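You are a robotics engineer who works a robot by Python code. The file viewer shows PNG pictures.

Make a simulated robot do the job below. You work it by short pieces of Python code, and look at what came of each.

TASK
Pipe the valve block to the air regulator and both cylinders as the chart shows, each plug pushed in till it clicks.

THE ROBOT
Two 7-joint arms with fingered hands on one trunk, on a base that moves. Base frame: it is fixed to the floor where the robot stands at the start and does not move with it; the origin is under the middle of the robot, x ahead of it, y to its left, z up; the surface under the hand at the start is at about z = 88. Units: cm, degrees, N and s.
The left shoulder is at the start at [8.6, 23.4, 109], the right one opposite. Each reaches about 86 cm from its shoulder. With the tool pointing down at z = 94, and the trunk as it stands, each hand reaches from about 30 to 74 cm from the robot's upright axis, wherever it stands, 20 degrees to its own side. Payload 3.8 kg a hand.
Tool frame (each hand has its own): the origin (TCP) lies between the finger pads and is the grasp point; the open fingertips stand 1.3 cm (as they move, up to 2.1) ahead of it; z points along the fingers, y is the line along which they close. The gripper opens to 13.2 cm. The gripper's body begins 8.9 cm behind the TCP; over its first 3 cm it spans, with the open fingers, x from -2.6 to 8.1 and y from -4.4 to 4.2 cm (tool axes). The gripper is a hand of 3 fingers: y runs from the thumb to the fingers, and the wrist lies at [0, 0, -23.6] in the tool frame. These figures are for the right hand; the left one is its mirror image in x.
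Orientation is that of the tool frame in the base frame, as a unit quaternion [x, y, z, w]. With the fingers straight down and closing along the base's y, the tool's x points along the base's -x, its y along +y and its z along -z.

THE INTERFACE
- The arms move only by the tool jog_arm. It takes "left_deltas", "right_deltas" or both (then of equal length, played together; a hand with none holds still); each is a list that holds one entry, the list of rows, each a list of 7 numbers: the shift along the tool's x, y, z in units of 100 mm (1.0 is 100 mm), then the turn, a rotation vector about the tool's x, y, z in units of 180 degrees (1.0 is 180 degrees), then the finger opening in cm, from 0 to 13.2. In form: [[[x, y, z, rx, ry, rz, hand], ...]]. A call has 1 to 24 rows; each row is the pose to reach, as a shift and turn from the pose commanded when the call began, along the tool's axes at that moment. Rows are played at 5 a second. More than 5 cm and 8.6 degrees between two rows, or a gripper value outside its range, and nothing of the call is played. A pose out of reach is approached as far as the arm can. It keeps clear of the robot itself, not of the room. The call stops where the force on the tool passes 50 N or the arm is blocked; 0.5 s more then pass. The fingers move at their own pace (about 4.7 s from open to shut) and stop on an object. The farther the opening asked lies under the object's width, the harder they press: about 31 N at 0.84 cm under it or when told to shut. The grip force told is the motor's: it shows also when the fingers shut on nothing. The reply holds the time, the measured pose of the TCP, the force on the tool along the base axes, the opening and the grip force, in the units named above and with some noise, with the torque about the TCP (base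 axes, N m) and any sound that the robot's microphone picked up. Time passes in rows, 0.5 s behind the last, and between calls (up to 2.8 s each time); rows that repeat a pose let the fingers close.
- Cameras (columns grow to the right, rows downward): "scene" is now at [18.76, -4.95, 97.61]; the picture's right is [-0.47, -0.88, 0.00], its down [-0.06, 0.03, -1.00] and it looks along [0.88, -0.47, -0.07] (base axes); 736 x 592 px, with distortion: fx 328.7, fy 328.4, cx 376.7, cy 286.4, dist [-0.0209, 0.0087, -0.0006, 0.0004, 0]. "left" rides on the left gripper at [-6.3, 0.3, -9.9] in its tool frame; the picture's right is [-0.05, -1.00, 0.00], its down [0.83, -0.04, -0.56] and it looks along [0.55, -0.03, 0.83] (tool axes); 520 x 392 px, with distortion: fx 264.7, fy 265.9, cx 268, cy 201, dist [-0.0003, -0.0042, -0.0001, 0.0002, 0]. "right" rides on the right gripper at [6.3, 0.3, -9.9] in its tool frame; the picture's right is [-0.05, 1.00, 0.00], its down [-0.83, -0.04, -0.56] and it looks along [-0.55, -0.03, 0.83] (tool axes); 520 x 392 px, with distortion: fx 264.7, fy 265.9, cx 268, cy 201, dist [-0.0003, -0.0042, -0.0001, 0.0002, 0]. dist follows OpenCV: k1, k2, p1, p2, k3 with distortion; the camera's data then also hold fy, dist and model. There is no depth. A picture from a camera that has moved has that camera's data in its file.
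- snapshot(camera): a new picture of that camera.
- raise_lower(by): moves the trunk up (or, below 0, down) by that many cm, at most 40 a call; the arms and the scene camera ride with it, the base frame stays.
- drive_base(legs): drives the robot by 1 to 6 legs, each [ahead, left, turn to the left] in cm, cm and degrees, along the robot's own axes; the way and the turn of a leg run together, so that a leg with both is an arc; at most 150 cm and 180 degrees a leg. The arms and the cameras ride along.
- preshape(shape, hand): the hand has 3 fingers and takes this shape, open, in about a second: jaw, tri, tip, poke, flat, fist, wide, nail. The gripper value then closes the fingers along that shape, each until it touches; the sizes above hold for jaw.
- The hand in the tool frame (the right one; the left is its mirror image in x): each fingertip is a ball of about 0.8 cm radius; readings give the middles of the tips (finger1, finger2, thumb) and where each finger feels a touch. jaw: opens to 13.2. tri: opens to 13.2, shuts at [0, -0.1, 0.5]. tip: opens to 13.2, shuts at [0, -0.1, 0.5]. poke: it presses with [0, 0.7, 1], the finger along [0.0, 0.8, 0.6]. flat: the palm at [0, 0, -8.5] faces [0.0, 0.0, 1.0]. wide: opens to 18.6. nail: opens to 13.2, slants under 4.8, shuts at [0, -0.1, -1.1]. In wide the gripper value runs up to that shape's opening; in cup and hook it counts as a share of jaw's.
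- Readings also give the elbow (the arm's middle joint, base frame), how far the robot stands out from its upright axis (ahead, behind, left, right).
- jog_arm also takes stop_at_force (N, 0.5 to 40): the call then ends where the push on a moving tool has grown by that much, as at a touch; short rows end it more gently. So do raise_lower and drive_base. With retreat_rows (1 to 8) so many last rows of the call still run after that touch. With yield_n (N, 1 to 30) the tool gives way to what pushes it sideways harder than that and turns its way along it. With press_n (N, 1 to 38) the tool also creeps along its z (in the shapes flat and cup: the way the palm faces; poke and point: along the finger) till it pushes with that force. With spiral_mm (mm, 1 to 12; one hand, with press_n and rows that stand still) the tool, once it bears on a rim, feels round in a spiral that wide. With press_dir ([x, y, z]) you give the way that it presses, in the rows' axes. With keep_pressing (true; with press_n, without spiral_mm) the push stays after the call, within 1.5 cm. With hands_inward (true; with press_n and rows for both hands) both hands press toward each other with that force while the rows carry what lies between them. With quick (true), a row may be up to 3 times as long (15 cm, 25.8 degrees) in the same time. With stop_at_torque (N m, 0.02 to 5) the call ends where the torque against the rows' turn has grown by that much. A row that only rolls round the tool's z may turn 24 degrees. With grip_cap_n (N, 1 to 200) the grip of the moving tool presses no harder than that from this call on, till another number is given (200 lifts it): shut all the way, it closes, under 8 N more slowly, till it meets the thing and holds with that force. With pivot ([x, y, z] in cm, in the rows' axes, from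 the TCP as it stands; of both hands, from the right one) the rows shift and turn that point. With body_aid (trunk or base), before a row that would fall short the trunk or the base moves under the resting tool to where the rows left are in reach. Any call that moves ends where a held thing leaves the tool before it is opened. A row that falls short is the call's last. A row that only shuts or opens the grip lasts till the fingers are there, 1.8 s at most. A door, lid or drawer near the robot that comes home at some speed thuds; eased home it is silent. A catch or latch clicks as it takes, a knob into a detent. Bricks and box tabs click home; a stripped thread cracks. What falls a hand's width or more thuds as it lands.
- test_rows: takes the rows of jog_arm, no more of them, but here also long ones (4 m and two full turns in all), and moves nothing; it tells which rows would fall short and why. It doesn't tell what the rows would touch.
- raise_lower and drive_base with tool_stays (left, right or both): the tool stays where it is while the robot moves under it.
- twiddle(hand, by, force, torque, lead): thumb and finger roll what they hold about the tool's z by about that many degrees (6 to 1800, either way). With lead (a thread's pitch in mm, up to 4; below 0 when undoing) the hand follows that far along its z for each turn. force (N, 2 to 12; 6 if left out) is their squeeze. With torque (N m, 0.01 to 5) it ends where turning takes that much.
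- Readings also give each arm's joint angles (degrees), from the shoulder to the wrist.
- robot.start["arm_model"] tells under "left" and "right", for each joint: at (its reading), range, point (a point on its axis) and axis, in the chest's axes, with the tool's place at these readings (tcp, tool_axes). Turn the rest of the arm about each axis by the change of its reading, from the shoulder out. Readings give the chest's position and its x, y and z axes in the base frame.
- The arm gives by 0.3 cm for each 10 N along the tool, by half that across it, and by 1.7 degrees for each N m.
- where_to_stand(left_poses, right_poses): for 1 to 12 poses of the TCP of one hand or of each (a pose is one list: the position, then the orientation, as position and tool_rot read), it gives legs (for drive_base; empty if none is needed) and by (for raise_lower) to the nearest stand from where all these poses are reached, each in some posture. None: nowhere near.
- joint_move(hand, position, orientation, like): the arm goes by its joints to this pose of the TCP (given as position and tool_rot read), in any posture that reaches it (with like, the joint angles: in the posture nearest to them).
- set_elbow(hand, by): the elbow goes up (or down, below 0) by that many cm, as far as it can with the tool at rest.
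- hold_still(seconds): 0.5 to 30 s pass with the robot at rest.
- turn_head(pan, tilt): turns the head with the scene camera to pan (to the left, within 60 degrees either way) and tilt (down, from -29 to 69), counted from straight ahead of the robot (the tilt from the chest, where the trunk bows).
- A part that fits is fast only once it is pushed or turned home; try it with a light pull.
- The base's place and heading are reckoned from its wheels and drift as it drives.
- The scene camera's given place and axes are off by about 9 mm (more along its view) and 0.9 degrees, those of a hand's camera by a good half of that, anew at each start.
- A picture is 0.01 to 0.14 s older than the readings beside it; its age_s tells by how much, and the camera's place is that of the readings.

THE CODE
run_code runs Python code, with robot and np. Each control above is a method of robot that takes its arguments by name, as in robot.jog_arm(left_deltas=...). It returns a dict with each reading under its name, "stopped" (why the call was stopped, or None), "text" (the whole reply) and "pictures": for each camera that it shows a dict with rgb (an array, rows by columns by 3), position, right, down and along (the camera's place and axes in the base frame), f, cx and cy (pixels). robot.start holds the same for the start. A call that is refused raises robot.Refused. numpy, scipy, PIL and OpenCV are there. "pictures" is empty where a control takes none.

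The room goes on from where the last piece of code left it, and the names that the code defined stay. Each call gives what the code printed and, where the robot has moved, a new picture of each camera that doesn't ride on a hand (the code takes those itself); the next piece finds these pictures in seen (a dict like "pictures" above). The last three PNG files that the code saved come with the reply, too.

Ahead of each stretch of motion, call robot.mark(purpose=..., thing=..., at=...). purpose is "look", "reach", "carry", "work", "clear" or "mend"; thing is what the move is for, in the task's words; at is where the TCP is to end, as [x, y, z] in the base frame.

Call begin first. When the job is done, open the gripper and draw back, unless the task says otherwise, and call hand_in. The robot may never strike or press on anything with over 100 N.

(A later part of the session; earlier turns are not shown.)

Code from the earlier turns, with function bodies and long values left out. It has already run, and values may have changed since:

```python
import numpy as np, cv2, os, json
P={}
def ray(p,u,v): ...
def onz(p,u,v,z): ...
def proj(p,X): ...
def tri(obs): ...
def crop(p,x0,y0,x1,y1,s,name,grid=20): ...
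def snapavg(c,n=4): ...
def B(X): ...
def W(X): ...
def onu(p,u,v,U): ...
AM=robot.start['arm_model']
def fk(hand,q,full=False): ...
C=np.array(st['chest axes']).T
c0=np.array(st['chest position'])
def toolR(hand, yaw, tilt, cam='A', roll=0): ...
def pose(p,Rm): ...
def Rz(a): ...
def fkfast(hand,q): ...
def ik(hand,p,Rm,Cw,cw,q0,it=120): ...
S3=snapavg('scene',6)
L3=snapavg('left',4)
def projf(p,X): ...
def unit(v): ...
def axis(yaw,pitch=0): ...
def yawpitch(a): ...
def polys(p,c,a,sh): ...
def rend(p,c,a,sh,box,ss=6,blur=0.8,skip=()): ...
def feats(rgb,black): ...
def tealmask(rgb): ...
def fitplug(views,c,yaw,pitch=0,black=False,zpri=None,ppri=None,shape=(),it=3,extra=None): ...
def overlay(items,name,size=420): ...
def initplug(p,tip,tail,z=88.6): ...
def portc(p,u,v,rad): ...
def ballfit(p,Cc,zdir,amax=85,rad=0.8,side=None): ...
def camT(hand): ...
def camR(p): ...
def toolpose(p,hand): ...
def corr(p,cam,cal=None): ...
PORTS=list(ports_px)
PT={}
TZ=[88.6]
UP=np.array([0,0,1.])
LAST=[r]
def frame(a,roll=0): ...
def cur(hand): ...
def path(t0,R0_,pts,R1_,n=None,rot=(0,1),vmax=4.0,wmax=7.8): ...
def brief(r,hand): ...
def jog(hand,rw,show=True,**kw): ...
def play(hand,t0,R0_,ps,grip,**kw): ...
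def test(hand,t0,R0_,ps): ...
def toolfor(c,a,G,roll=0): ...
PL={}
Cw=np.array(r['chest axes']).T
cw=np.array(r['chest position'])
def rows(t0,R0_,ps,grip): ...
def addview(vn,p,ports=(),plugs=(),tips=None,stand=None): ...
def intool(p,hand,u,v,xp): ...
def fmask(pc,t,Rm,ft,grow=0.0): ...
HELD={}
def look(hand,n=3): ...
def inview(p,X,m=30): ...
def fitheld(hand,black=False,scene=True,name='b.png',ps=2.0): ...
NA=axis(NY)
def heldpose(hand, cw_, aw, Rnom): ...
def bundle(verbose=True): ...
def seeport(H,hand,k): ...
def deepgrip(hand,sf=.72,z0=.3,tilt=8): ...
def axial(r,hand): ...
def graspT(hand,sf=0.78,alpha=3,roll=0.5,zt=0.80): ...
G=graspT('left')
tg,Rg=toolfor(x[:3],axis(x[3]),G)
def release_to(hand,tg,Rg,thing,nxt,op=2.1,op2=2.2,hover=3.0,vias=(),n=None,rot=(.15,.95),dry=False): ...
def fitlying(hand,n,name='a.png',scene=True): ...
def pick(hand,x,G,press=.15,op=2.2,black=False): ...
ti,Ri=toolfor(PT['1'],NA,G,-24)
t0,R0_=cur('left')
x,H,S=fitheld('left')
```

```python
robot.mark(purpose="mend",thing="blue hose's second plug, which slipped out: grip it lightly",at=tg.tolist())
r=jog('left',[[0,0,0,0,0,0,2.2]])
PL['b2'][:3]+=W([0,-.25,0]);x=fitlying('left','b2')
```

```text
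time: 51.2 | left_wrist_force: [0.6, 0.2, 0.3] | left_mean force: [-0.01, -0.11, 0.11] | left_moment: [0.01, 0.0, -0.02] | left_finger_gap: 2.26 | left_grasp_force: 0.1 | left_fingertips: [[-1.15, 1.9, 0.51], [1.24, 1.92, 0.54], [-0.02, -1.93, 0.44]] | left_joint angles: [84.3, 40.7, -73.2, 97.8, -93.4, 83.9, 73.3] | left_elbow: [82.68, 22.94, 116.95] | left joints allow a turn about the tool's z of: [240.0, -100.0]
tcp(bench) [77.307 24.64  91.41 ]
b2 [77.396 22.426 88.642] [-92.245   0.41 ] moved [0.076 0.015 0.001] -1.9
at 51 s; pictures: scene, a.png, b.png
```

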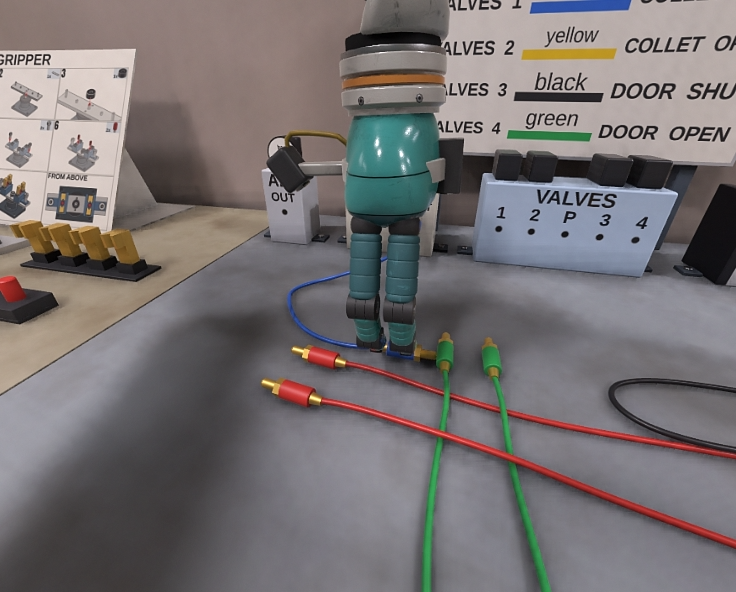

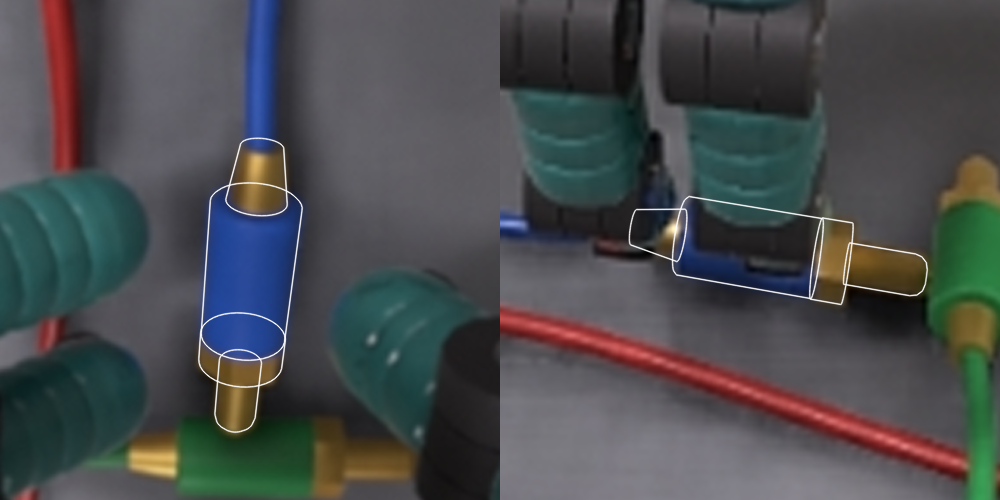

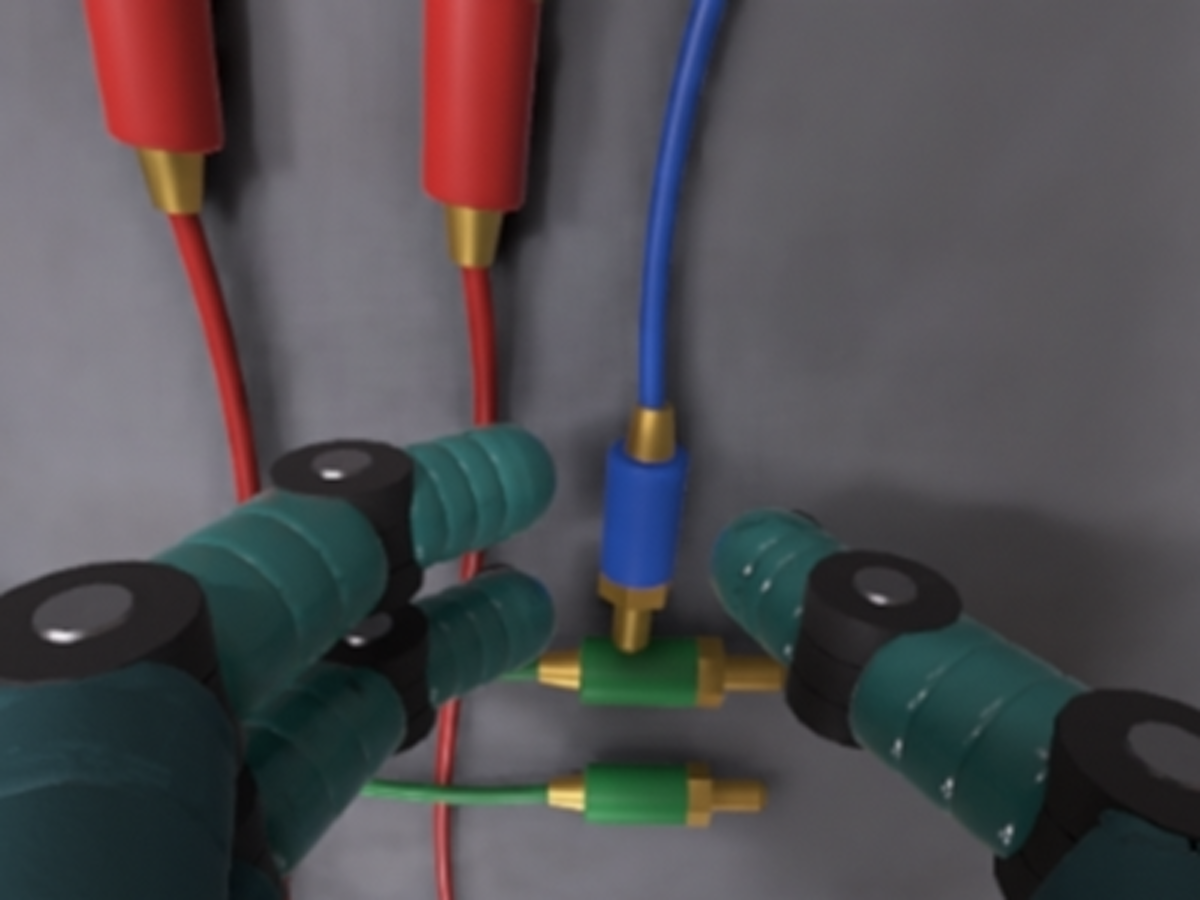

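```python
def pick(hand,x,G,press=.05,op=2.2,black=False,cap=6,carry=None,n=5):
    c=x[:3].copy();c[2]=88.64;tg,Rg=toolfor(c,axis(x[3]),G);t0,R0_=cur(hand);h=t0[2]-tg[2]
    ps=path(t0,R0_,[tg+UP*max(1.4,h*.5),tg-UP*press],Rg,n=n,rot=(0,.5))
    r=play(hand,t0,R0_,ps+[ps[-1]]*2,[op]*(len(ps)+1)+[0.0],grip_cap_n=cap)
    HELD[hand]=(Rg.T@(c-tg)+[0,0,.05],Rg.T@axis(x[3]))
    if r[hand+'_grasp_force']<3 or not .5<r[hand+'_finger_gap']<1.4: print('NO GRIP');return r
    robot.mark(purpose="carry",thing=carry[0],at=[float(v) for v in carry[1]])
    t0,R0_=cur(hand);r=play(hand,t0,R0_,path(t0,R0_,[t0+UP*1.8],R0_,n=3),0.0)
    x,H,S=fitheld(hand,black=black,scene=False);crop(H,170,90,370,260,4,'a.png');return r
G=graspT('left',sf=.6)
r=pick('left',x,G,carry=("blue hose's second plug to VALVES 1",ti),n=4)
```

```text
time: 53.8 | left_wrist_force: [-0.8, 1.5, 2.8] | left_mean force: [-0.9, 0.85, 3.2] | left_moment: [0.04, 0.03, -0.01] | left_finger_gap: 0.86 | left_grasp_force: 6.6 | left_fingertips: [[-1.27, 1.4, 0.48], [1.32, 1.44, 0.54], [0.05, -1.08, 0.37]] | left_touch: [[-1.17, 0.99, 0.85], [1.15, 0.78, 0.69], [0.02, -0.49, 0.67]] | left_joint angles: [83.0, 39.2, -74.5, 96.4, -95.3, 82.5, 71.8] | left_elbow: [82.16, 21.97, 115.93] | left joints allow a turn about the tool's z of: [240.0, -100.0]
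tcp(bench) [77.438 24.242 89.345]
time: 55.5 | left_wrist_force: [-0.1, -0.4, 0.3] | left_moment: [0.01, -0.01, 0.01] | left_finger_gap: 0.74 | left_grasp_force: 4.3 | left_fingertips: [[-1.27, 1.4, 0.48], [1.25, 1.38, 0.52], [0.05, -1.08, 0.37]] | left_touch: [[-0.92, 0.77, 0.73], [1.2, 0.8, 0.71], [-0.06, -0.48, 0.67]] | left_joint angles: [84.2, 39.9, -73.5, 97.2, -94.1, 83.6, 72.1] | left_elbow: [82.32, 22.59, 116.86] | left joints allow a turn about the tool's z of: [240.0, -100.0]
tcp(bench) [77.395 24.243 90.944]
held: shoulder [77.267 22.411 90.145] yaw,pitch [-88.664   1.262] in tool [1.792 0.055 0.893] [ 0.998 -0.061  0.029]
at 56 s; pictures: scene, b.png, a.png
```

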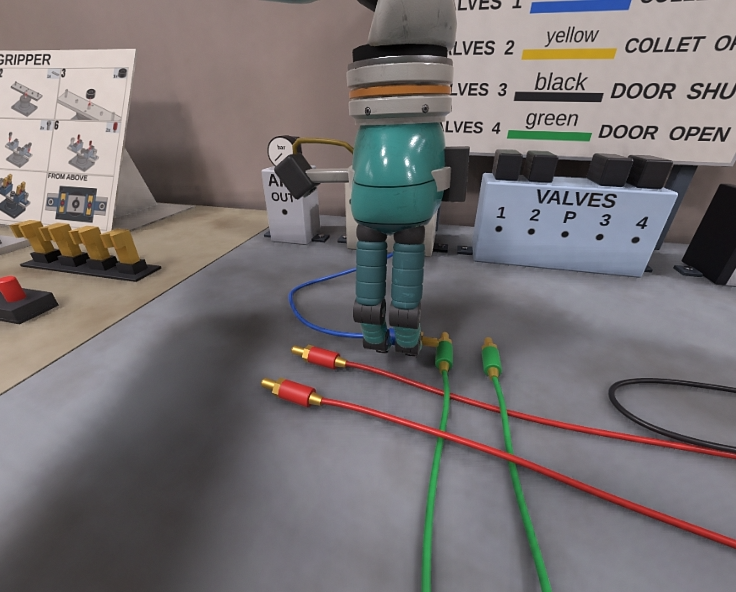

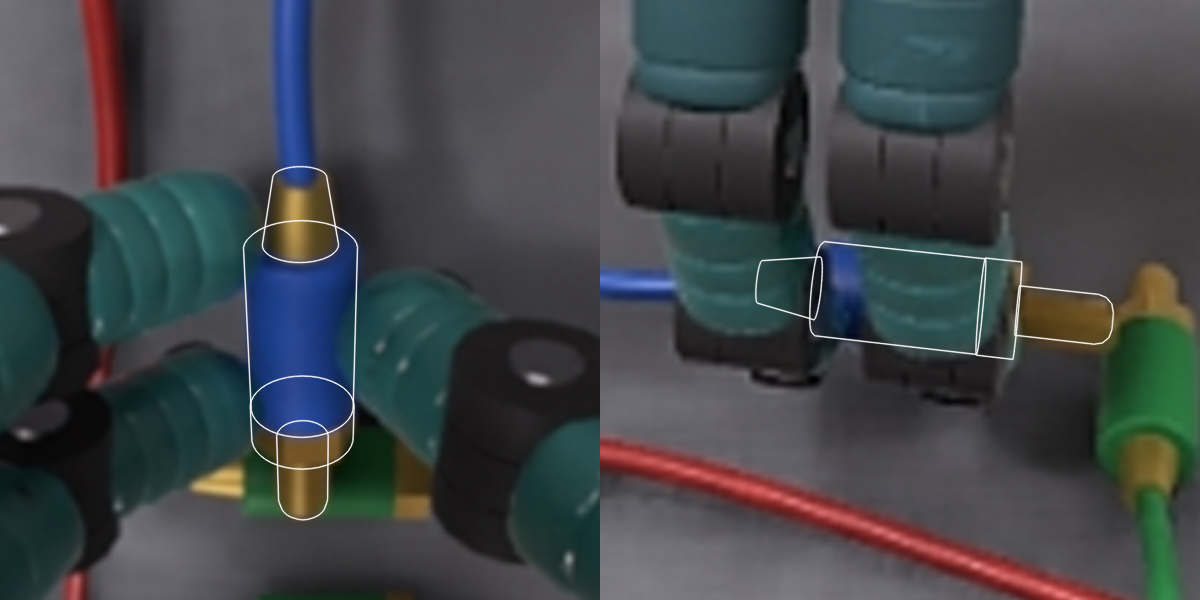

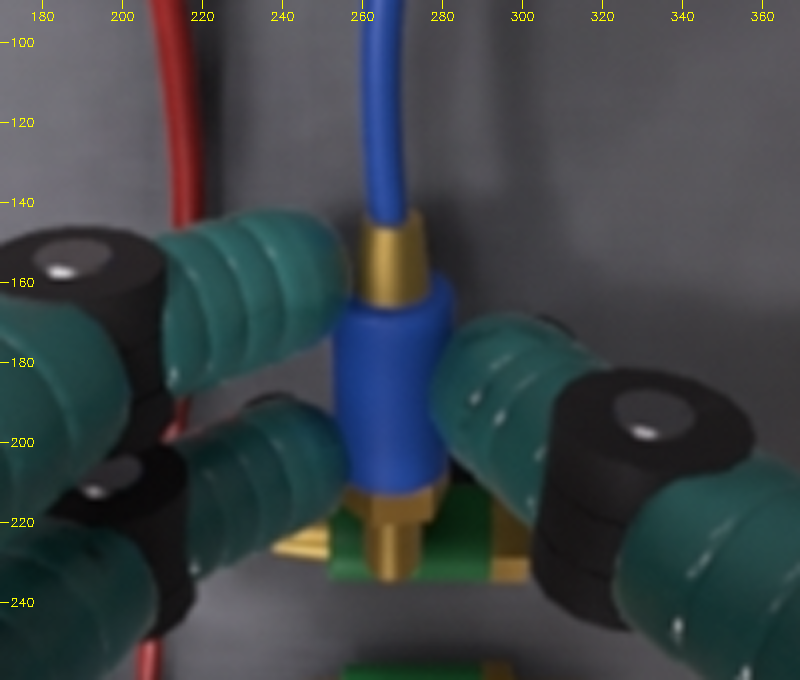

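```python
Sc=corr(S3,'scene');crop(S3,255,125,335,185,12,'a.png',10);crop(S3,480,135,690,195,7,'b.png',10)
for U in (99.2,100.2,101.2): print(U,'sol',onu(Sc,610,160,U),'gauge',onu(Sc,282,137,U),'block top',onu(Sc,560,183,U))
S=snapavg('scene',2);Sc=corr(S,'scene');t,Rm=cur('left')
for u,v in [(469,147),(467,199),(447,199)]:
    o,d=ray(Sc,u,v);o=Rm.T@(o-t);d=Rm.T@d;print('box',[ (o+d*(yy-o[1])/d[1]).round(1) for yy in (0,1.5)])
t0,R0_=cur('left')
for roll in (-15,-24,-32):
    ti,Ri=toolfor(PT['1'],NA,G,roll);t1,R1_=heldpose('left',PT['1']-NA*2.3,NA,Ri)
    mid=W(B((t0+t1)/2)+[-1,-1,0]);mid[2]=t1[2]-.2
    ps=path(t0,R0_,[mid,t1],R1_,n=15,rot=(0,.92));print(roll,len(ps),test('left',t0,R0_,ps+[(t1+NA*2.2,R1_)]).split('\n')[0],ik('left',t1+NA*2,R1_,Cw,cw,[90,30,-70,50,-90,70,120]))
```

```text
99.2 sol [ 99.2     4.329 101.885] gauge [ 99.2    43.847 103.021] block top [99.2    8.837 99.104]
100.2 sol [100.2     3.932 101.777] gauge [100.2    44.358 102.94 ] block top [100.2     8.543  98.932]
101.2 sol [101.2     3.535 101.669] gauge [101.2    44.869 102.858] block top [101.2     8.25   98.761]
box [array([  4.2,   0. , -13.5]), array([  4.2,   1.5, -13.6])]
box [array([  4.4,   0. , -10.4]), array([  4.4,   1.5, -10.7])]
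box [array([  3.1,   0. , -10.4]), array([  3.2,   1.5, -10.7])]
-15 15 left hand would fall short: row 16 (row 16: the arm is stretched; short by 2.2 cm and 0.0 degrees; the last pose is in reach with the trunk moved by -5.0 cm; with body_aid the robot looks for a place from which the rows are in reach) (array([ 98.144,   1.413, -72.834,   4.163, -76.715,  77.734, 107.187]), np.float64(1.3587709538913881), array([ 67.032,  33.39 , 118.106]))
-24 15 left hand would fall short: row 16 (row 16: the arm is stretched; short by 1.1 cm and 0.0 degrees; the last pose is in reach with the trunk moved by -10.0 cm; with body_aid the robot looks for a place from which the rows are in reach) (array([ 95.974,   4.36 , -70.496,   4.941, -70.241,  75.711, 102.698]), np.float64(0.5951713613379694), array([ 67.515,  35.288, 117.362]))
-32 16 left hand would fall short: row 17 (row 17: the arm is stretched; short by 0.3 cm and 0.0 degrees; the last pose is in reach with the trunk moved by -10.0 cm; with body_aid the robot looks for a place from which the rows are in reach) (array([ 93.899,   9.444, -81.719,  10.908, -51.383,  71.964, 100.035]), np.float64(0.03639782801365322), array([ 67.449,  35.313, 116.616]))
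at 56 s; pictures: scene, a.png, b.png
```

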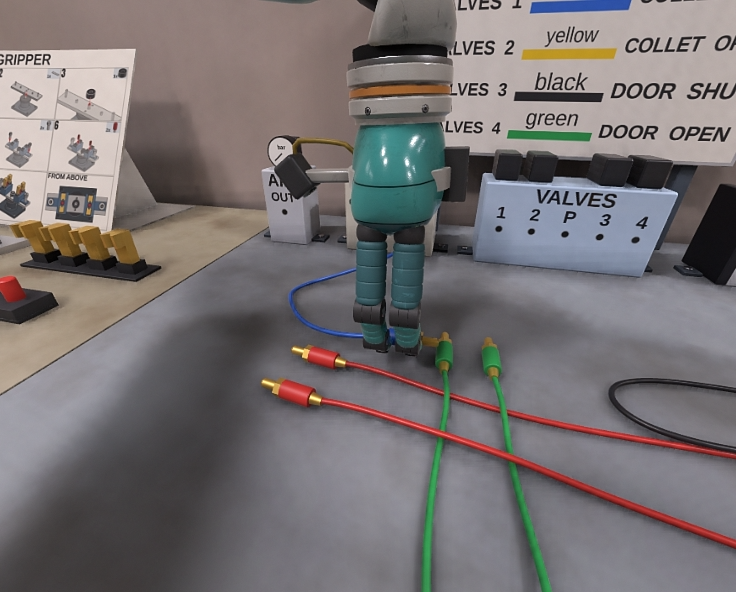

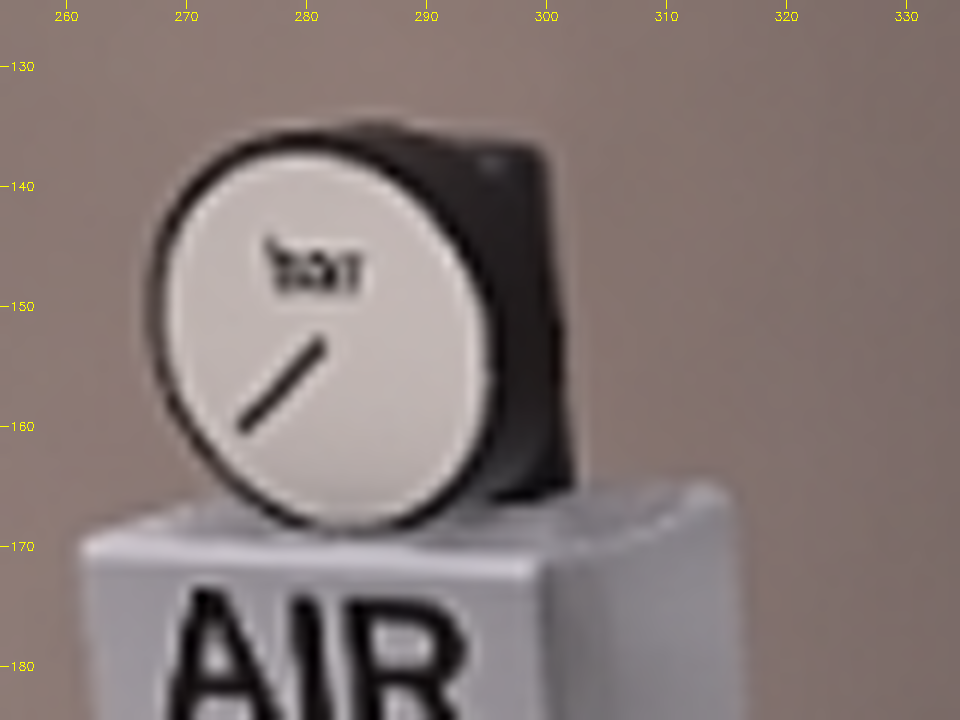

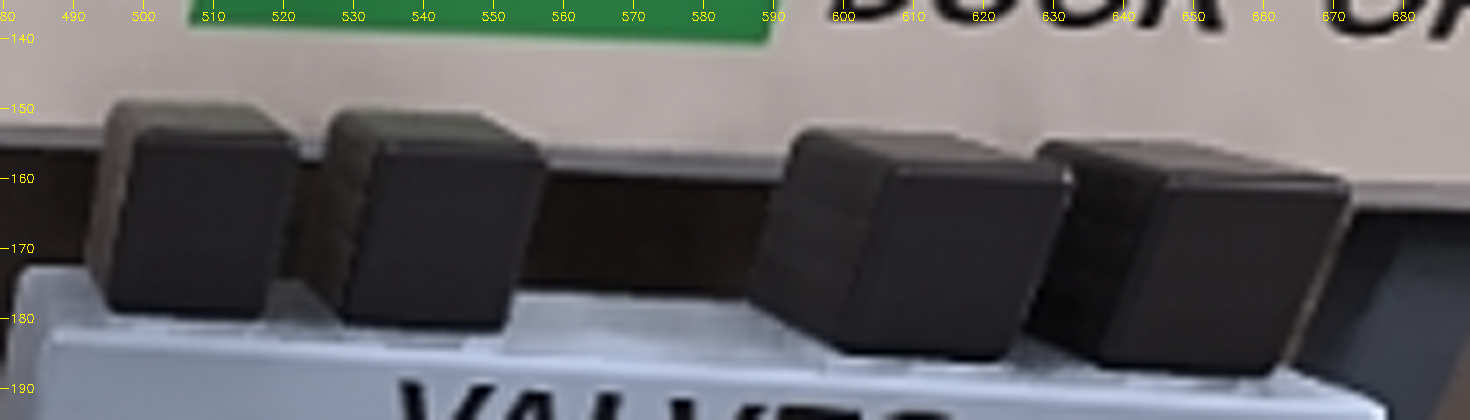

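```python
crop(P['left'],205,300,405,392,7,'a.png',10);crop(L3,205,300,405,392,7,'b.png',10)
```

```text
at 56 s; pictures: a.png, b.png
```

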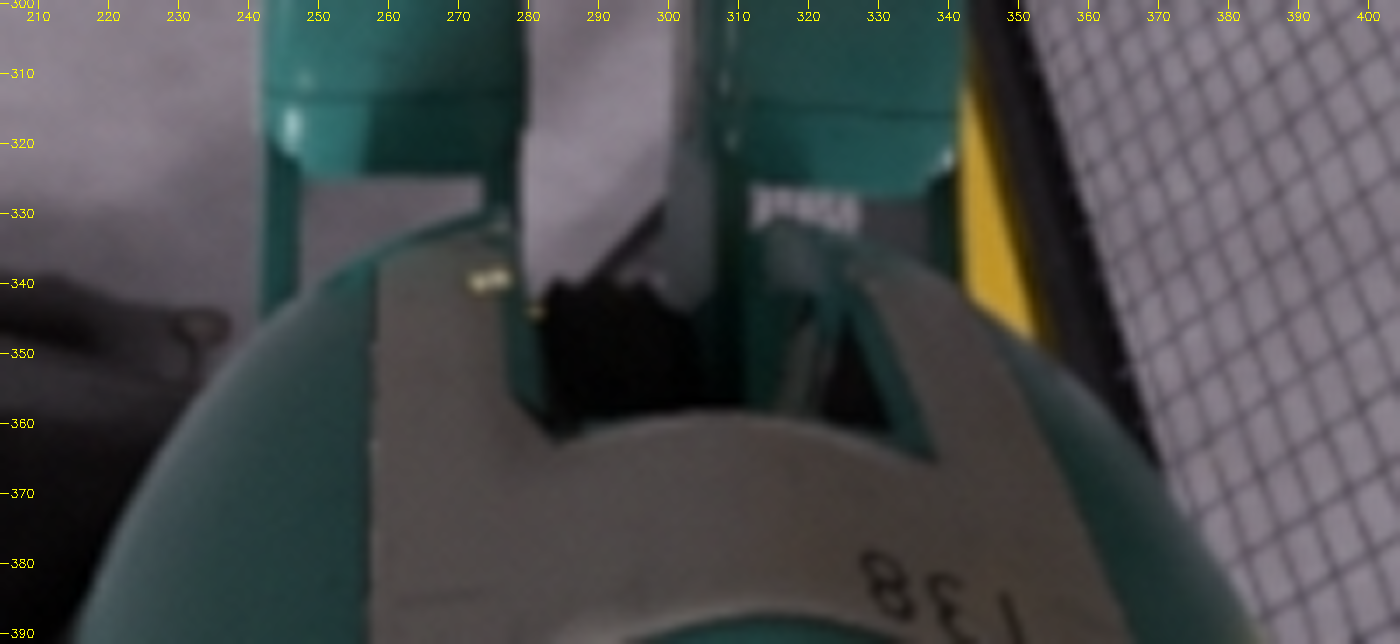

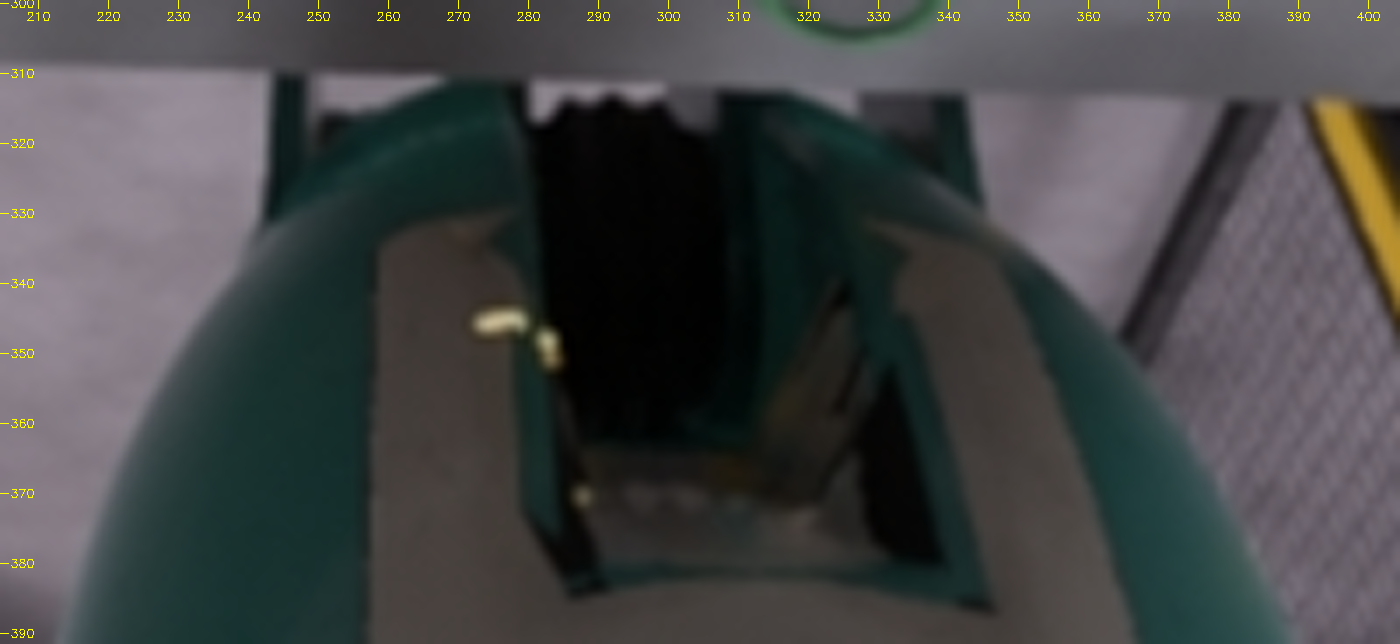

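```python
def inchest(p,Cx,cx):
    q=dict(corr(p,'left'));q['position']=Cx.T@(q['position']-cx)
    for k in('right','down','along'): q[k]=Cx.T@q[k]
    return q
A0=inchest(P['left'],C,c0);A1=inchest(L3,Cw,cw)
for a,b in [((284,362.5),(285.5,385)),((338.5,365.5),(346.5,387)),((258.5,337.5),(258.5,334.5))]:
    Xc,e=tri([(A0,*a),(A1,*b)]);print(Xc,e,B(Cw@Xc+cw))
def sym(p,a,b):
    o,d1=ray(p,*a);_,d2=ray(p,*b);s=np.linalg.lstsq(np.array([[d1[0],-d2[0]],[d1[1],d2[1]],[d1[2],-d2[2]]]),[0,-2*o[1],0],rcond=None)[0];return o+d1*s[0]
for a,b in [((285.5,385),(346.5,387)),((258.5,334.5),(346.5,335.5)),((278,329.5),(327,330.5)),((243.5,318),(343,319)),((244,296),(341,298))]: print(a,B(Cw@sym(A1,a,b)+cw))
print('edge',B(onz(corr(L3,'left'),300,311,88)))
```

```text
[ 18.823   5.069 -18.683] [0.06, 0.06] [48.369 24.531 97.633]
[ 18.385  -5.73  -18.816] [0.03, 0.03] [47.853 13.734 97.553]
[ 15.479   9.975 -30.758] [0.05, 0.05] [43.665 29.465 86.033]
(285.5, 385) [49.522 24.717 98.091]
(258.5, 334.5) [42.59  29.501 85.421]
(278, 329.5) [43.042 25.111 84.396]
(243.5, 318) [31.614 33.726 74.536]
(244, 296) [33.655 34.005 68.828]
edge [55.53  21.897 88.   ]
at 56 s; pictures: none, as the robot has not moved
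```

```python
Gr=graspT('right',sf=.6,alpha=7,roll=1.5,zt=.84)
for ub,vb in [(38.8,27),(38.8,29)]:
    cw2=cw+W([ub-33.63,vb-19.74,0]);print(ub,vb)
    for h,k,roll,g in [('left','1',-28,G),('right','AIR',28,Gr),('right','CO',8,Gr),('right','DO',0,Gr),('right','DS',-25,Gr),('right','2',0,Gr)]:
        t,Rm=toolfor(PT[k]-NA*.3,NA,g,roll);q,e,el=ik(h,t,Rm,Cw,cw2,[80,40,-70,50,-90,70,110]);print(h,k,q.round(0),round(e,2),el.round(0))
    for k,yw in [('k2',-90),('y2',90),('y1',170),('r1',82),('g1',2),('g2',30)]:
        t,Rm=toolfor(PT[k],axis(yw),Gr);q,e,el=ik('right',t,Rm,Cw,cw2,[80,40,-80,90,-90,80,np.clip(110-yw,-160,160)]);print(k,q.round(0),round(e,2),el.round(0))
```

```text
38.8 27
left 1 [ 92.  15. -74.  44. -74.  63. 132.] 0.0 [ 73.  46. 117.]
right AIR [ 95.   5. -73.  34. -77.  59. 133.] 0.0 [ 72.  13. 117.]
right CO [ 98.  16. -83.  48. -82.  71. 141.] 0.0 [ 73.   8. 120.]
right DO [ 83.  66. -79.  61. -81.  75. 102.] 0.0 [ 65. -19. 121.]
right DS [ 83.  65. -87.  50. -99.  72.  95.] 0.0 [ 65. -19. 121.]
right 2 [ 94.  45. -86.  72. -85.  74. 136.] 0.0 [ 71.  -8. 122.]
k2 [ 59.  92. -66. 101. -93.  73. 172.] 11.76 [ 51. -28. 122.]
y2 [ 54. 110. -72. 134. -85.  57.  36.] 0.0 [ 43. -28. 128.]
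y1 [ 59. 104. -73. 138. -90.  69. -31.] 0.0 [ 46. -28. 126.]
r1 [ 93.  36. -86. 108. -93.  69. 100.] 0.0 [ 73.  -4. 120.]
g1 [  62.   44.  -55.  121. -114.  100.  169.] 0.0 [ 67. -13. 107.]
g2 [  80.   47.  -75.  119. -104.   80.  148.] 0.0 [ 70. -12. 116.]
38.8 29
left 1 [ 93.  11. -73.  38. -74.  64. 131.] 0.0 [ 73.  45. 117.]
right AIR [ 93.  10. -74.  41. -78.  59. 136.] 0.0 [ 73.  12. 117.]
right CO [ 98.  20. -83.  52. -82.  71. 142.] 0.0 [ 73.   8. 120.]
right DO [ 82.  66. -79.  58. -81.  75.  98.] 0.0 [ 65. -17. 121.]
right DS [ 82.  64. -86.  45. -99.  71.  90.] 0.0 [ 65. -17. 120.]
right 2 [ 93.  48. -86.  73. -85.  74. 134.] 0.0 [ 71.  -8. 122.]
k2 [ 64.  93. -74.  98. -91.  70. 172.] 10.48 [ 51. -26. 123.]
y2 [ 54. 112. -73. 131. -82.  56.  31.] 0.0 [ 42. -26. 129.]
y1 [ 58. 107. -74. 136. -89.  67. -36.] 0.0 [ 45. -26. 127.]
r1 [ 91.  39. -86. 111. -93.  70.  99.] 0.0 [ 72.  -4. 120.]
g1 [  61.   48.  -55.  123. -113.   98.  168.] 0.0 [ 66. -13. 108.]
g2 [  79.   51.  -75.  120. -104.   79.  146.] 0.0 [ 69. -11. 116.]
at 56 s; pictures: none, as the robot has not moved
```

```python
def scan(hand,t,Rm,cw_,q0,j=0,vals=range(-40,171,15)):
    pc=Cw.T@(t-cw_);Rc=Cw.T@Rm;rg=np.array(AM[hand]['range']);q=np.array(q0,float);out=[]
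    def step(q,dq):
        for i in range(30):
            tt,Rt,pts,axs=fkfast(hand,q);e=np.r_[pc-tt,20*cv2.Rodrigues(Rc@Rt.T)[0].ravel()];J=np.vstack([np.cross(axs,tt-pts).T,20*axs.T])
            if np.linalg.norm(e)<1e-3: break
            d=np.linalg.pinv(J)@e;q=q+np.degrees(d*min(1,.3/np.abs(d).max()))
        nv=np.linalg.svd(J)[2][-1];return q,nv*np.sign(nv@dq),pts
    for sg in (1,-1):
        q,nv,pts=step(np.array(q0,float),np.eye(7)[0]*sg);L=[]
        for k in range(40):
            if np.all(q[:6]>=rg[:6,0])and np.all(q[:6]<=rg[:6,1]): L.append((q.round(0),B(Cw@pts[3]+cw_).round(0)))
            else: break
            q,nv,pts=step(q+nv*12,nv)
        out=L if sg==1 else L[:0:-1]+out
    for a in out[::2]: print('  ',*a)
cw2=cw+W([38.8-33.63,28-19.74,0])
for k,yw in [('g1',2),('k2',-90)]:
    t,Rm=toolfor(PT[k]+1.4*axis(yw),axis(yw),Gr);print(k);scan('right',t,Rm,cw2,[70,70,-70,110,-95,80,170])
```

```text
g1
   [  51.   35.  -40.  119. -124.  113.  158.] [ 64.  -9. 101.]
   [  60.   44.  -52.  119. -115.  101.  165.] [ 66. -12. 107.]
   [  71.   50.  -66.  120. -109.   89.  170.] [ 68. -13. 113.]
   [  84.   53.  -81.  120. -104.   77.  174.] [ 69. -13. 119.]
   [ 97.  53. -97. 120. -99.  65. 176.] [ 69. -11. 124.]
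   [ 109.   51. -112.  120.  -95.   53.  178.] [ 69.  -8. 130.]
   [ 121.   45. -126.  119.  -89.   40.  178.] [ 69.  -4. 135.]
   [ 130.   36. -138.  119.  -81.   27.  176.] [ 68.   1. 138.]
k2
   [  24.   59.    3.   96. -126.  111.  188.] [ 50. -23. 104.]
   [  25.   71.   -9.   96. -115.  100.  195.] [ 49. -26. 109.]
   [  30.   81.  -24.   96. -105.   90.  199.] [ 49. -27. 114.]
   [ 40.  88. -41.  97. -98.  81. 200.] [ 50. -27. 118.]
   [ 52.  92. -59.  98. -93.  74. 201.] [ 50. -27. 121.]
   [ 67.  93. -77.  98. -90.  69. 201.] [ 51. -27. 124.]
   [ 81.  94. -96.  98. -87.  65. 201.] [ 52. -26. 126.]
   [  95.   92. -114.   98.  -84.   60.  201.] [ 53. -25. 128.]
   [ 109.   89. -132.   97.  -80.   54.  200.] [ 54. -24. 130.]
at 56 s; pictures: none, as the robot has not moved
```

```python
robot.mark(purpose="carry",thing="blue hose's second plug to VALVES 1 (step nearer)",at=ti.tolist())
r=robot.drive_base(legs=[[5.2,8.3,0]],tool_stays='left');LAST[0]=r;print(r['text']);print(B(np.r_[r['robot x, y, heading'][:2],0]))
Cw=np.array(r['chest axes']).T;cw=np.array(r['chest position'])
x,H,S=fitheld('left',scene=False);R9=snapavg('right',4);S9=snapavg('scene',5);crop(R9,0,0,520,392,2,'a.png',0)
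print({k:projf(corr(S9,'scene'),PT[k])[0].round(0) for k in PORTS});print({k:projf(corr(R9,'right'),PT[k])[0].round(0) for k in PORTS})
```

```text
time: 60.2
left_position: [80.56, -8.45, 90.97]
left_tool_rot: [-0.534, 0.845, -0.012, -0.025]
left_wrist_force: [0.1, 0.5, -0.6]
left_moment: [-0.01, -0.01, -0.01]
left_finger_gap: 0.85
left_grasp_force: 4.0
left_shape: tip
left_fingertips: [[-1.27, 1.4, 0.48], [1.25, 1.38, 0.52], [0.02, -1.19, 0.37]]
left_touch: [[-0.99, 0.75, 0.7], [1.2, 0.65, 0.7], [-0.04, -0.54, 0.71]]
left_joint angles: [86.5, 30.7, -74.4, 98.7, -95.7, 84.5, 83.1]
left_elbow: [88.02, 21.47, 116.74]
right_position: [72.04, -41.12, 109.27]
right_tool_rot: [0.204, 0.979, 0.0, 0.002]
right_wrist_force: [0.1, -0.3, -0.4]
right_moment: [-0.02, -0.03, 0.0]
right_finger_gap: 13.21
right_grasp_force: 0.0
right_shape: jaw
right_fingertips: [[1.21, 7.4, 0.49], [-1.18, 7.33, 0.48], [0.01, -7.53, 0.38]]
right_joint angles: [-35.7, 146.6, 35.2, 87.4, -44.2, 72.8, 107.6]
right_elbow: [43.08, -35.72, 139.57]
trunk travel left (down, up): [-48.2, -0.1]
robot x, y, heading: [45.12, 8.87, -23.9]
stands out: [49.1, 28.0, 33.9, 49.7]
chest position: [43.59, 9.89, 118.37]
chest axes: [[0.9101, -0.3976, -0.117], [0.4004, 0.9164, 0.0], [0.1072, -0.0468, 0.9931]]
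head pan, tilt: [12.0, 28.0]
stops so far: 1
stopped in leg 1: the robot was blocked (the scanner: something stands in the base's way); the commanded pose is now the measured one
[37.977 25.927  0.   ]
held: shoulder [77.14  21.99  90.076] yaw,pitch [-89.482   0.719] in tool [1.811 0.029 0.919] [ 0.998 -0.049  0.038]
{'AIR': array([316., 224.]), 'CO': array([404., 231.]), 'CS': array([467., 237.]), '1': array([562., 245.]), '2': array([599., 248.]), 'P': array([639., 252.]), '3': array([679., 255.]), '4': array([722., 259.]), 'DO': array([894., 272.]), 'DS': array([1206.,  291.])}
{'AIR': array([699., 218.]), 'CO': array([611., 222.]), 'CS': array([551., 225.]), '1': array([465., 229.]), '2': array([433., 230.]), 'P': array([401., 232.]), '3': array([369., 233.]), '4': array([337., 234.]), 'DO': array([228., 239.]), 'DS': array([106., 244.])}
at 60 s; pictures: scene, b.png, a.png
```

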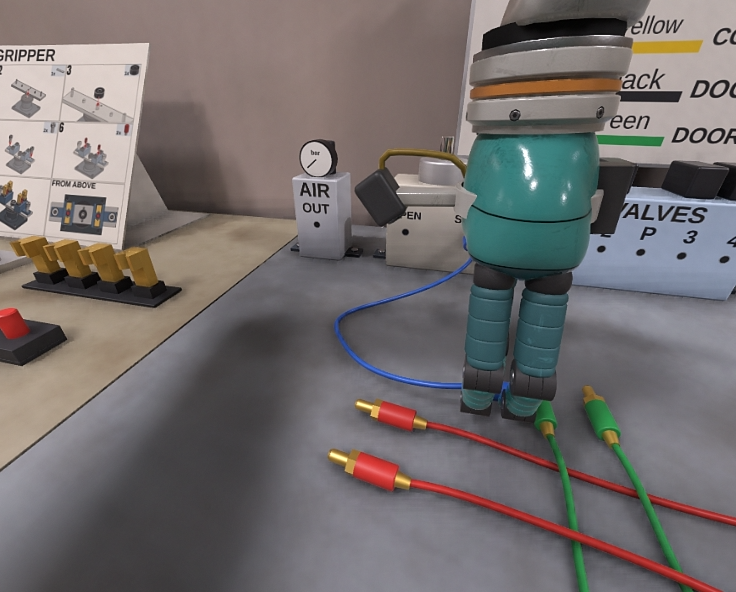

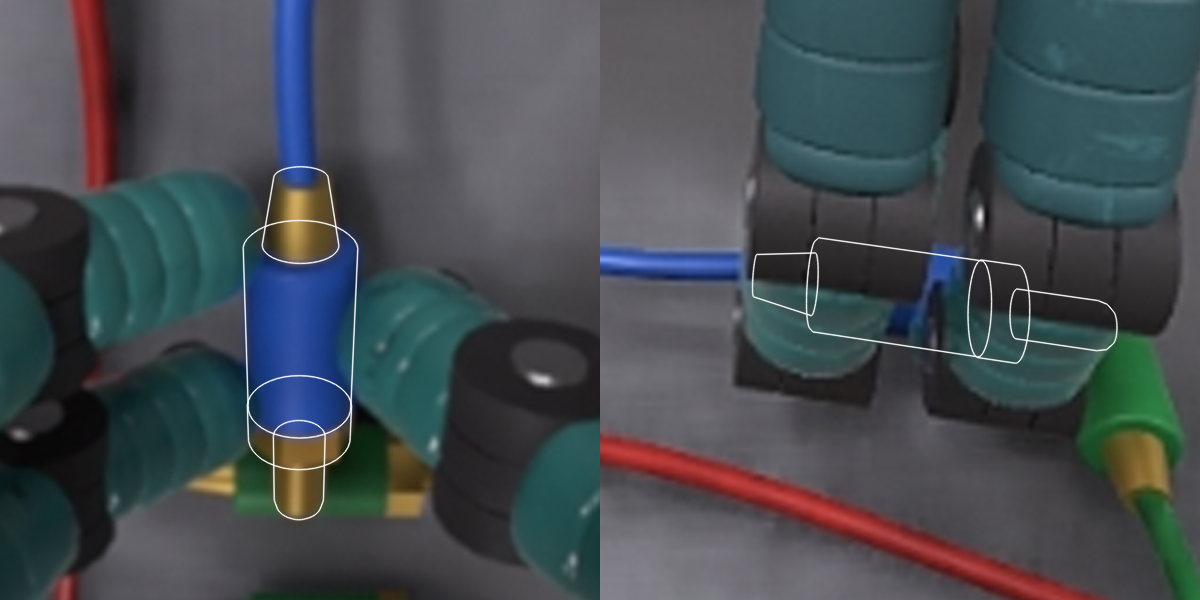

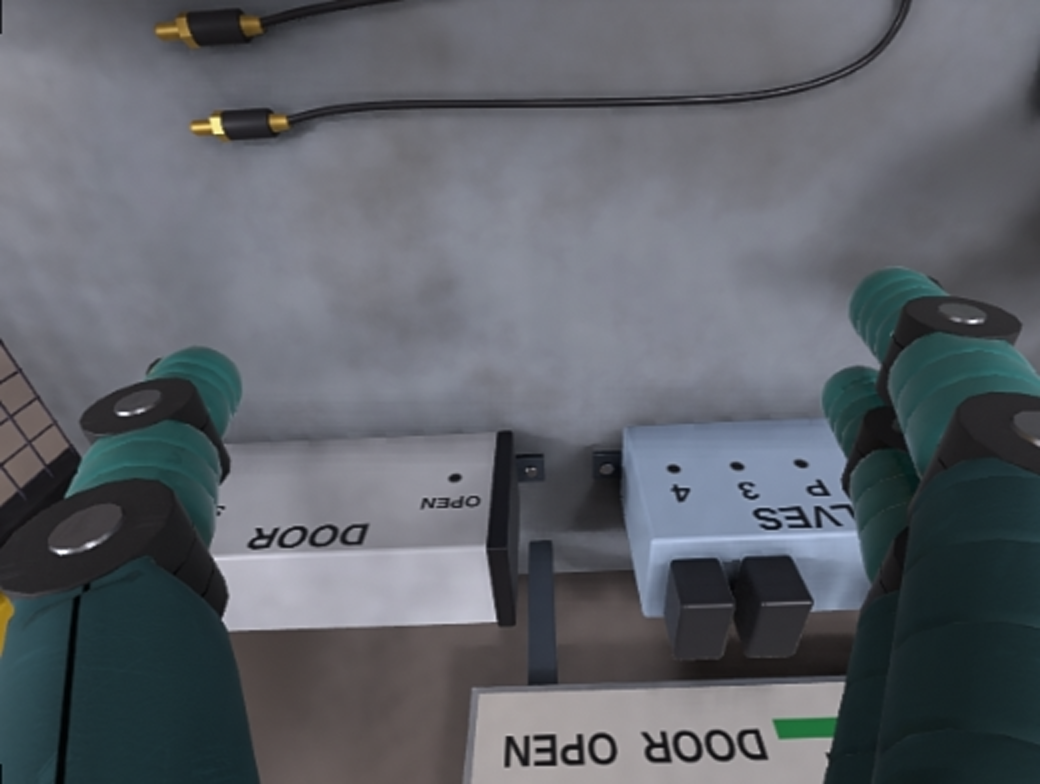

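```python
CUR=2
for n in ['k1','k2']: PL[n]=np.r_[PT[n]+1.4*axis(-90),-90,0]
for n in ['y1','y2']: PL[n]=np.r_[PT[n]+1.4*axis(90.5),90.5,0]
addview('S9',S9,['AIR','CO','P','3','4']);addview('R9',R9,['P','3','4','DO'],['k1','k2']);bundle()
NY=-TZ[3];NA=axis(NY);print(B(cw))
t0,R0_=cur('left')
for roll in (-22,-27):
    ti,Ri=toolfor(PT['1'],NA,G,roll);t1,R1_=heldpose('left',PT['1']-NA*2.3,NA,Ri)
    mid=W(B((t0+t1)/2)+[-1,-1,0]);mid[2]=t1[2]-.2
    ps=path(t0,R0_,[mid,t1],R1_,n=15,rot=(0,.92));print(roll,len(ps),test('left',t0,R0_,ps+[(t1+NA*2.2,R1_)]).split('\n')[0],ik('left',t1+NA*2,R1_,Cw,cw,[90,30,-70,50,-90,70,120]))
for h,k,roll,g in [('right','AIR',28,Gr),('right','AIR',28,graspT('right',.7,10)),('right','DS',-20,Gr)]:
    t,Rm=toolfor(PT[k]-NA*.3,NA,g,roll);q,e,el=ik(h,t,Rm,Cw,cw,[80,40,-70,50,-90,70,110]);print(h,k,q.round(0),round(e,2),el.round(0))
```

```text
S9 AIR d 0.8 0.2 r 2.9; S9 CO d 0.8 0.3 r 3.2; S9 P d 1.7 0.4 r 3.8; S9 3 d 2.0 0.5 r 4.0; S9 4 d 2.2 0.5 r 4.1; 
R9 P d -0.8 -0.2 r 2.6; R9 3 d -1.0 -0.4 r 2.6; R9 4 d -1.0 -0.4 r 2.6; R9 DO d -1.1 -0.4 r 2.6; R9 k1 [ 74.905 -25.279  88.697] [-89.785   0.098]; R9 k2 [ 78.912 -25.244  88.705] [-89.766   0.042]; 
S0 rms 0.03 [-0.01  0.01 -0.01] | S1 rms 0.17 [0.   0.02 0.01] | S3 rms 0.05 [ 0.01 -0.03 -0.  ] | R1 rms 0.09 [-0.04  0.03  0.01] | R2 rms 0.06 [-0.03 -0.01 -0.04] | L3 rms 0.11 [-0.01 -0.02 -0.  ] | R0 rms 0.12 [ 0.03 -0.04  0.  ] | L4 rms 0.06 [-0.02 -0.   -0.01] | L8 rms 0.09 [0.06 0.08 0.05] | S9 rms 0.03 [ 0.01 -0.    0.  ] | R9 rms 0.04 [-0.01  0.   -0.01] | 
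scene [ 0.286 -0.446  1.053  0.647  0.197  1.038  0.006] [0.08 0.07 0.09 0.07 0.09 0.04 0.19]
left [-0.142  0.075  0.428  0.024 -0.114  0.083  0.14 ] [0.05 0.04 0.07 0.1  0.13 0.11 0.27]
right [-0.07   0.135  0.475 -0.193 -0.383  0.205 -0.092] [0.05 0.05 0.07 0.1  0.11 0.08 0.25]
plug z, port z, face u, face yaw [88.632 93.001 99.098 -0.02 ] [0.045 0.05  0.074 0.114] odo [1.211 0.611 0.319 0.121 0.076 0.044]
{'AIR': [99.08, 44.6, 93.0], 'CO': [99.09, 32.9, 93.0], 'CS': [99.09, 25.29, 93.0], '1': [99.1, 14.58, 93.0], '2': [99.1, 10.57, 93.0], 'P': [99.1, 6.56, 93.0], '3': [99.1, 2.55, 93.0], '4': [99.1, -1.46, 93.0], 'DO': [99.11, -15.48, 93.0], 'DS': [99.11, -31.51, 93.0]}
[ 36.169  26.262 118.37 ]
-22 15 every row is in reach (array([ 95.419,   8.871, -74.719,  31.053, -74.469,  69.682, 125.262]), np.float64(2.2748467065386707e-14), array([ 71.751,  41.384, 117.716]))
-27 15 every row is in reach (array([ 92.72 ,  13.005, -73.023,  37.468, -73.337,  66.059, 125.601]), np.float64(2.774758085844075e-14), array([ 72.286,  44.024, 116.932]))
right AIR [ 96.  -0. -71.  23. -76.  61. 127.] 0.0 [ 70.  15. 117.]
right AIR [ 95.   4. -74.  34. -80.  57. 136.] 0.0 [ 71.  13. 117.]
right DS [ 83.  62. -84.  42. -95.  73.  88.] 0.0 [ 65. -18. 120.]
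at 60 s; pictures: scene
```

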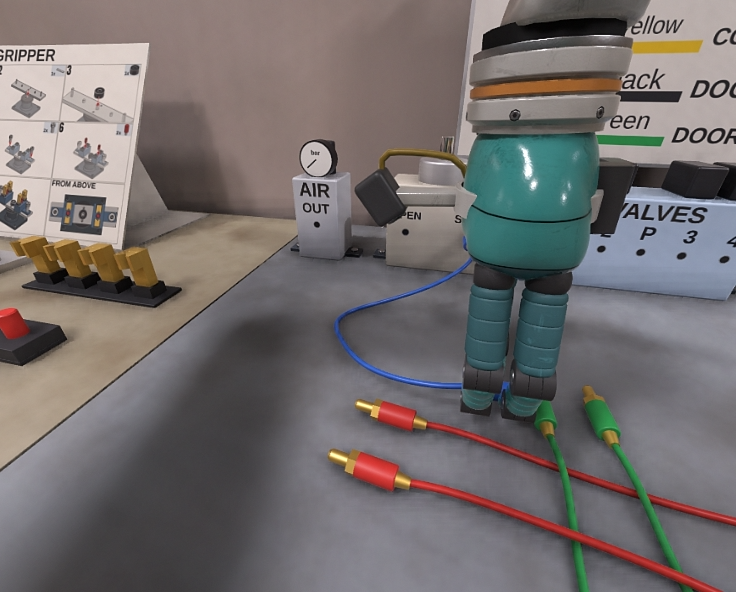

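```python
r=play('left',t0,R0_,ps,0.0);print('aim',B(t1))
x,H,S=fitheld('left',scene=False);crop(H,150,80,390,330,4,'a.png');X=seeport(H,'left','1')
```

```text
time: 63.7 | left_wrist_force: [-0.1, -0.2, -0.5] | left_moment: [-0.02, 0.02, -0.01] | left_finger_gap: 0.75 | left_grasp_force: 4.3 | left_fingertips: [[-1.27, 1.4, 0.48], [1.25, 1.38, 0.52], [-0.02, -1.21, 0.58]] | left_touch: [[-0.87, 0.78, 0.73], [1.16, 0.61, 0.72], [0.01, -0.48, 0.73]] | left_joint angles: [87.2, 16.0, -62.0, 49.1, -87.4, 69.3, 133.5] | left_elbow: [85.31, 14.48, 114.73] | left joints allow a turn about the tool's z of: [300.0, -40.0] | stops so far: 1
tcp(bench) [95.036 15.032 94.066]
aim [94.955 15.074 93.698]
held: shoulder [96.872 14.557 93.379] yaw,pitch [1.649 0.161] in tool [1.801 0.008 0.909] [ 0.997 -0.074  0.028]
port 1 px 269.9 239.2 r 5.9 seen at [99.033 14.455 92.995] off [-0.063 -0.123 -0.006]
at 64 s; pictures: scene, b.png, a.png
```

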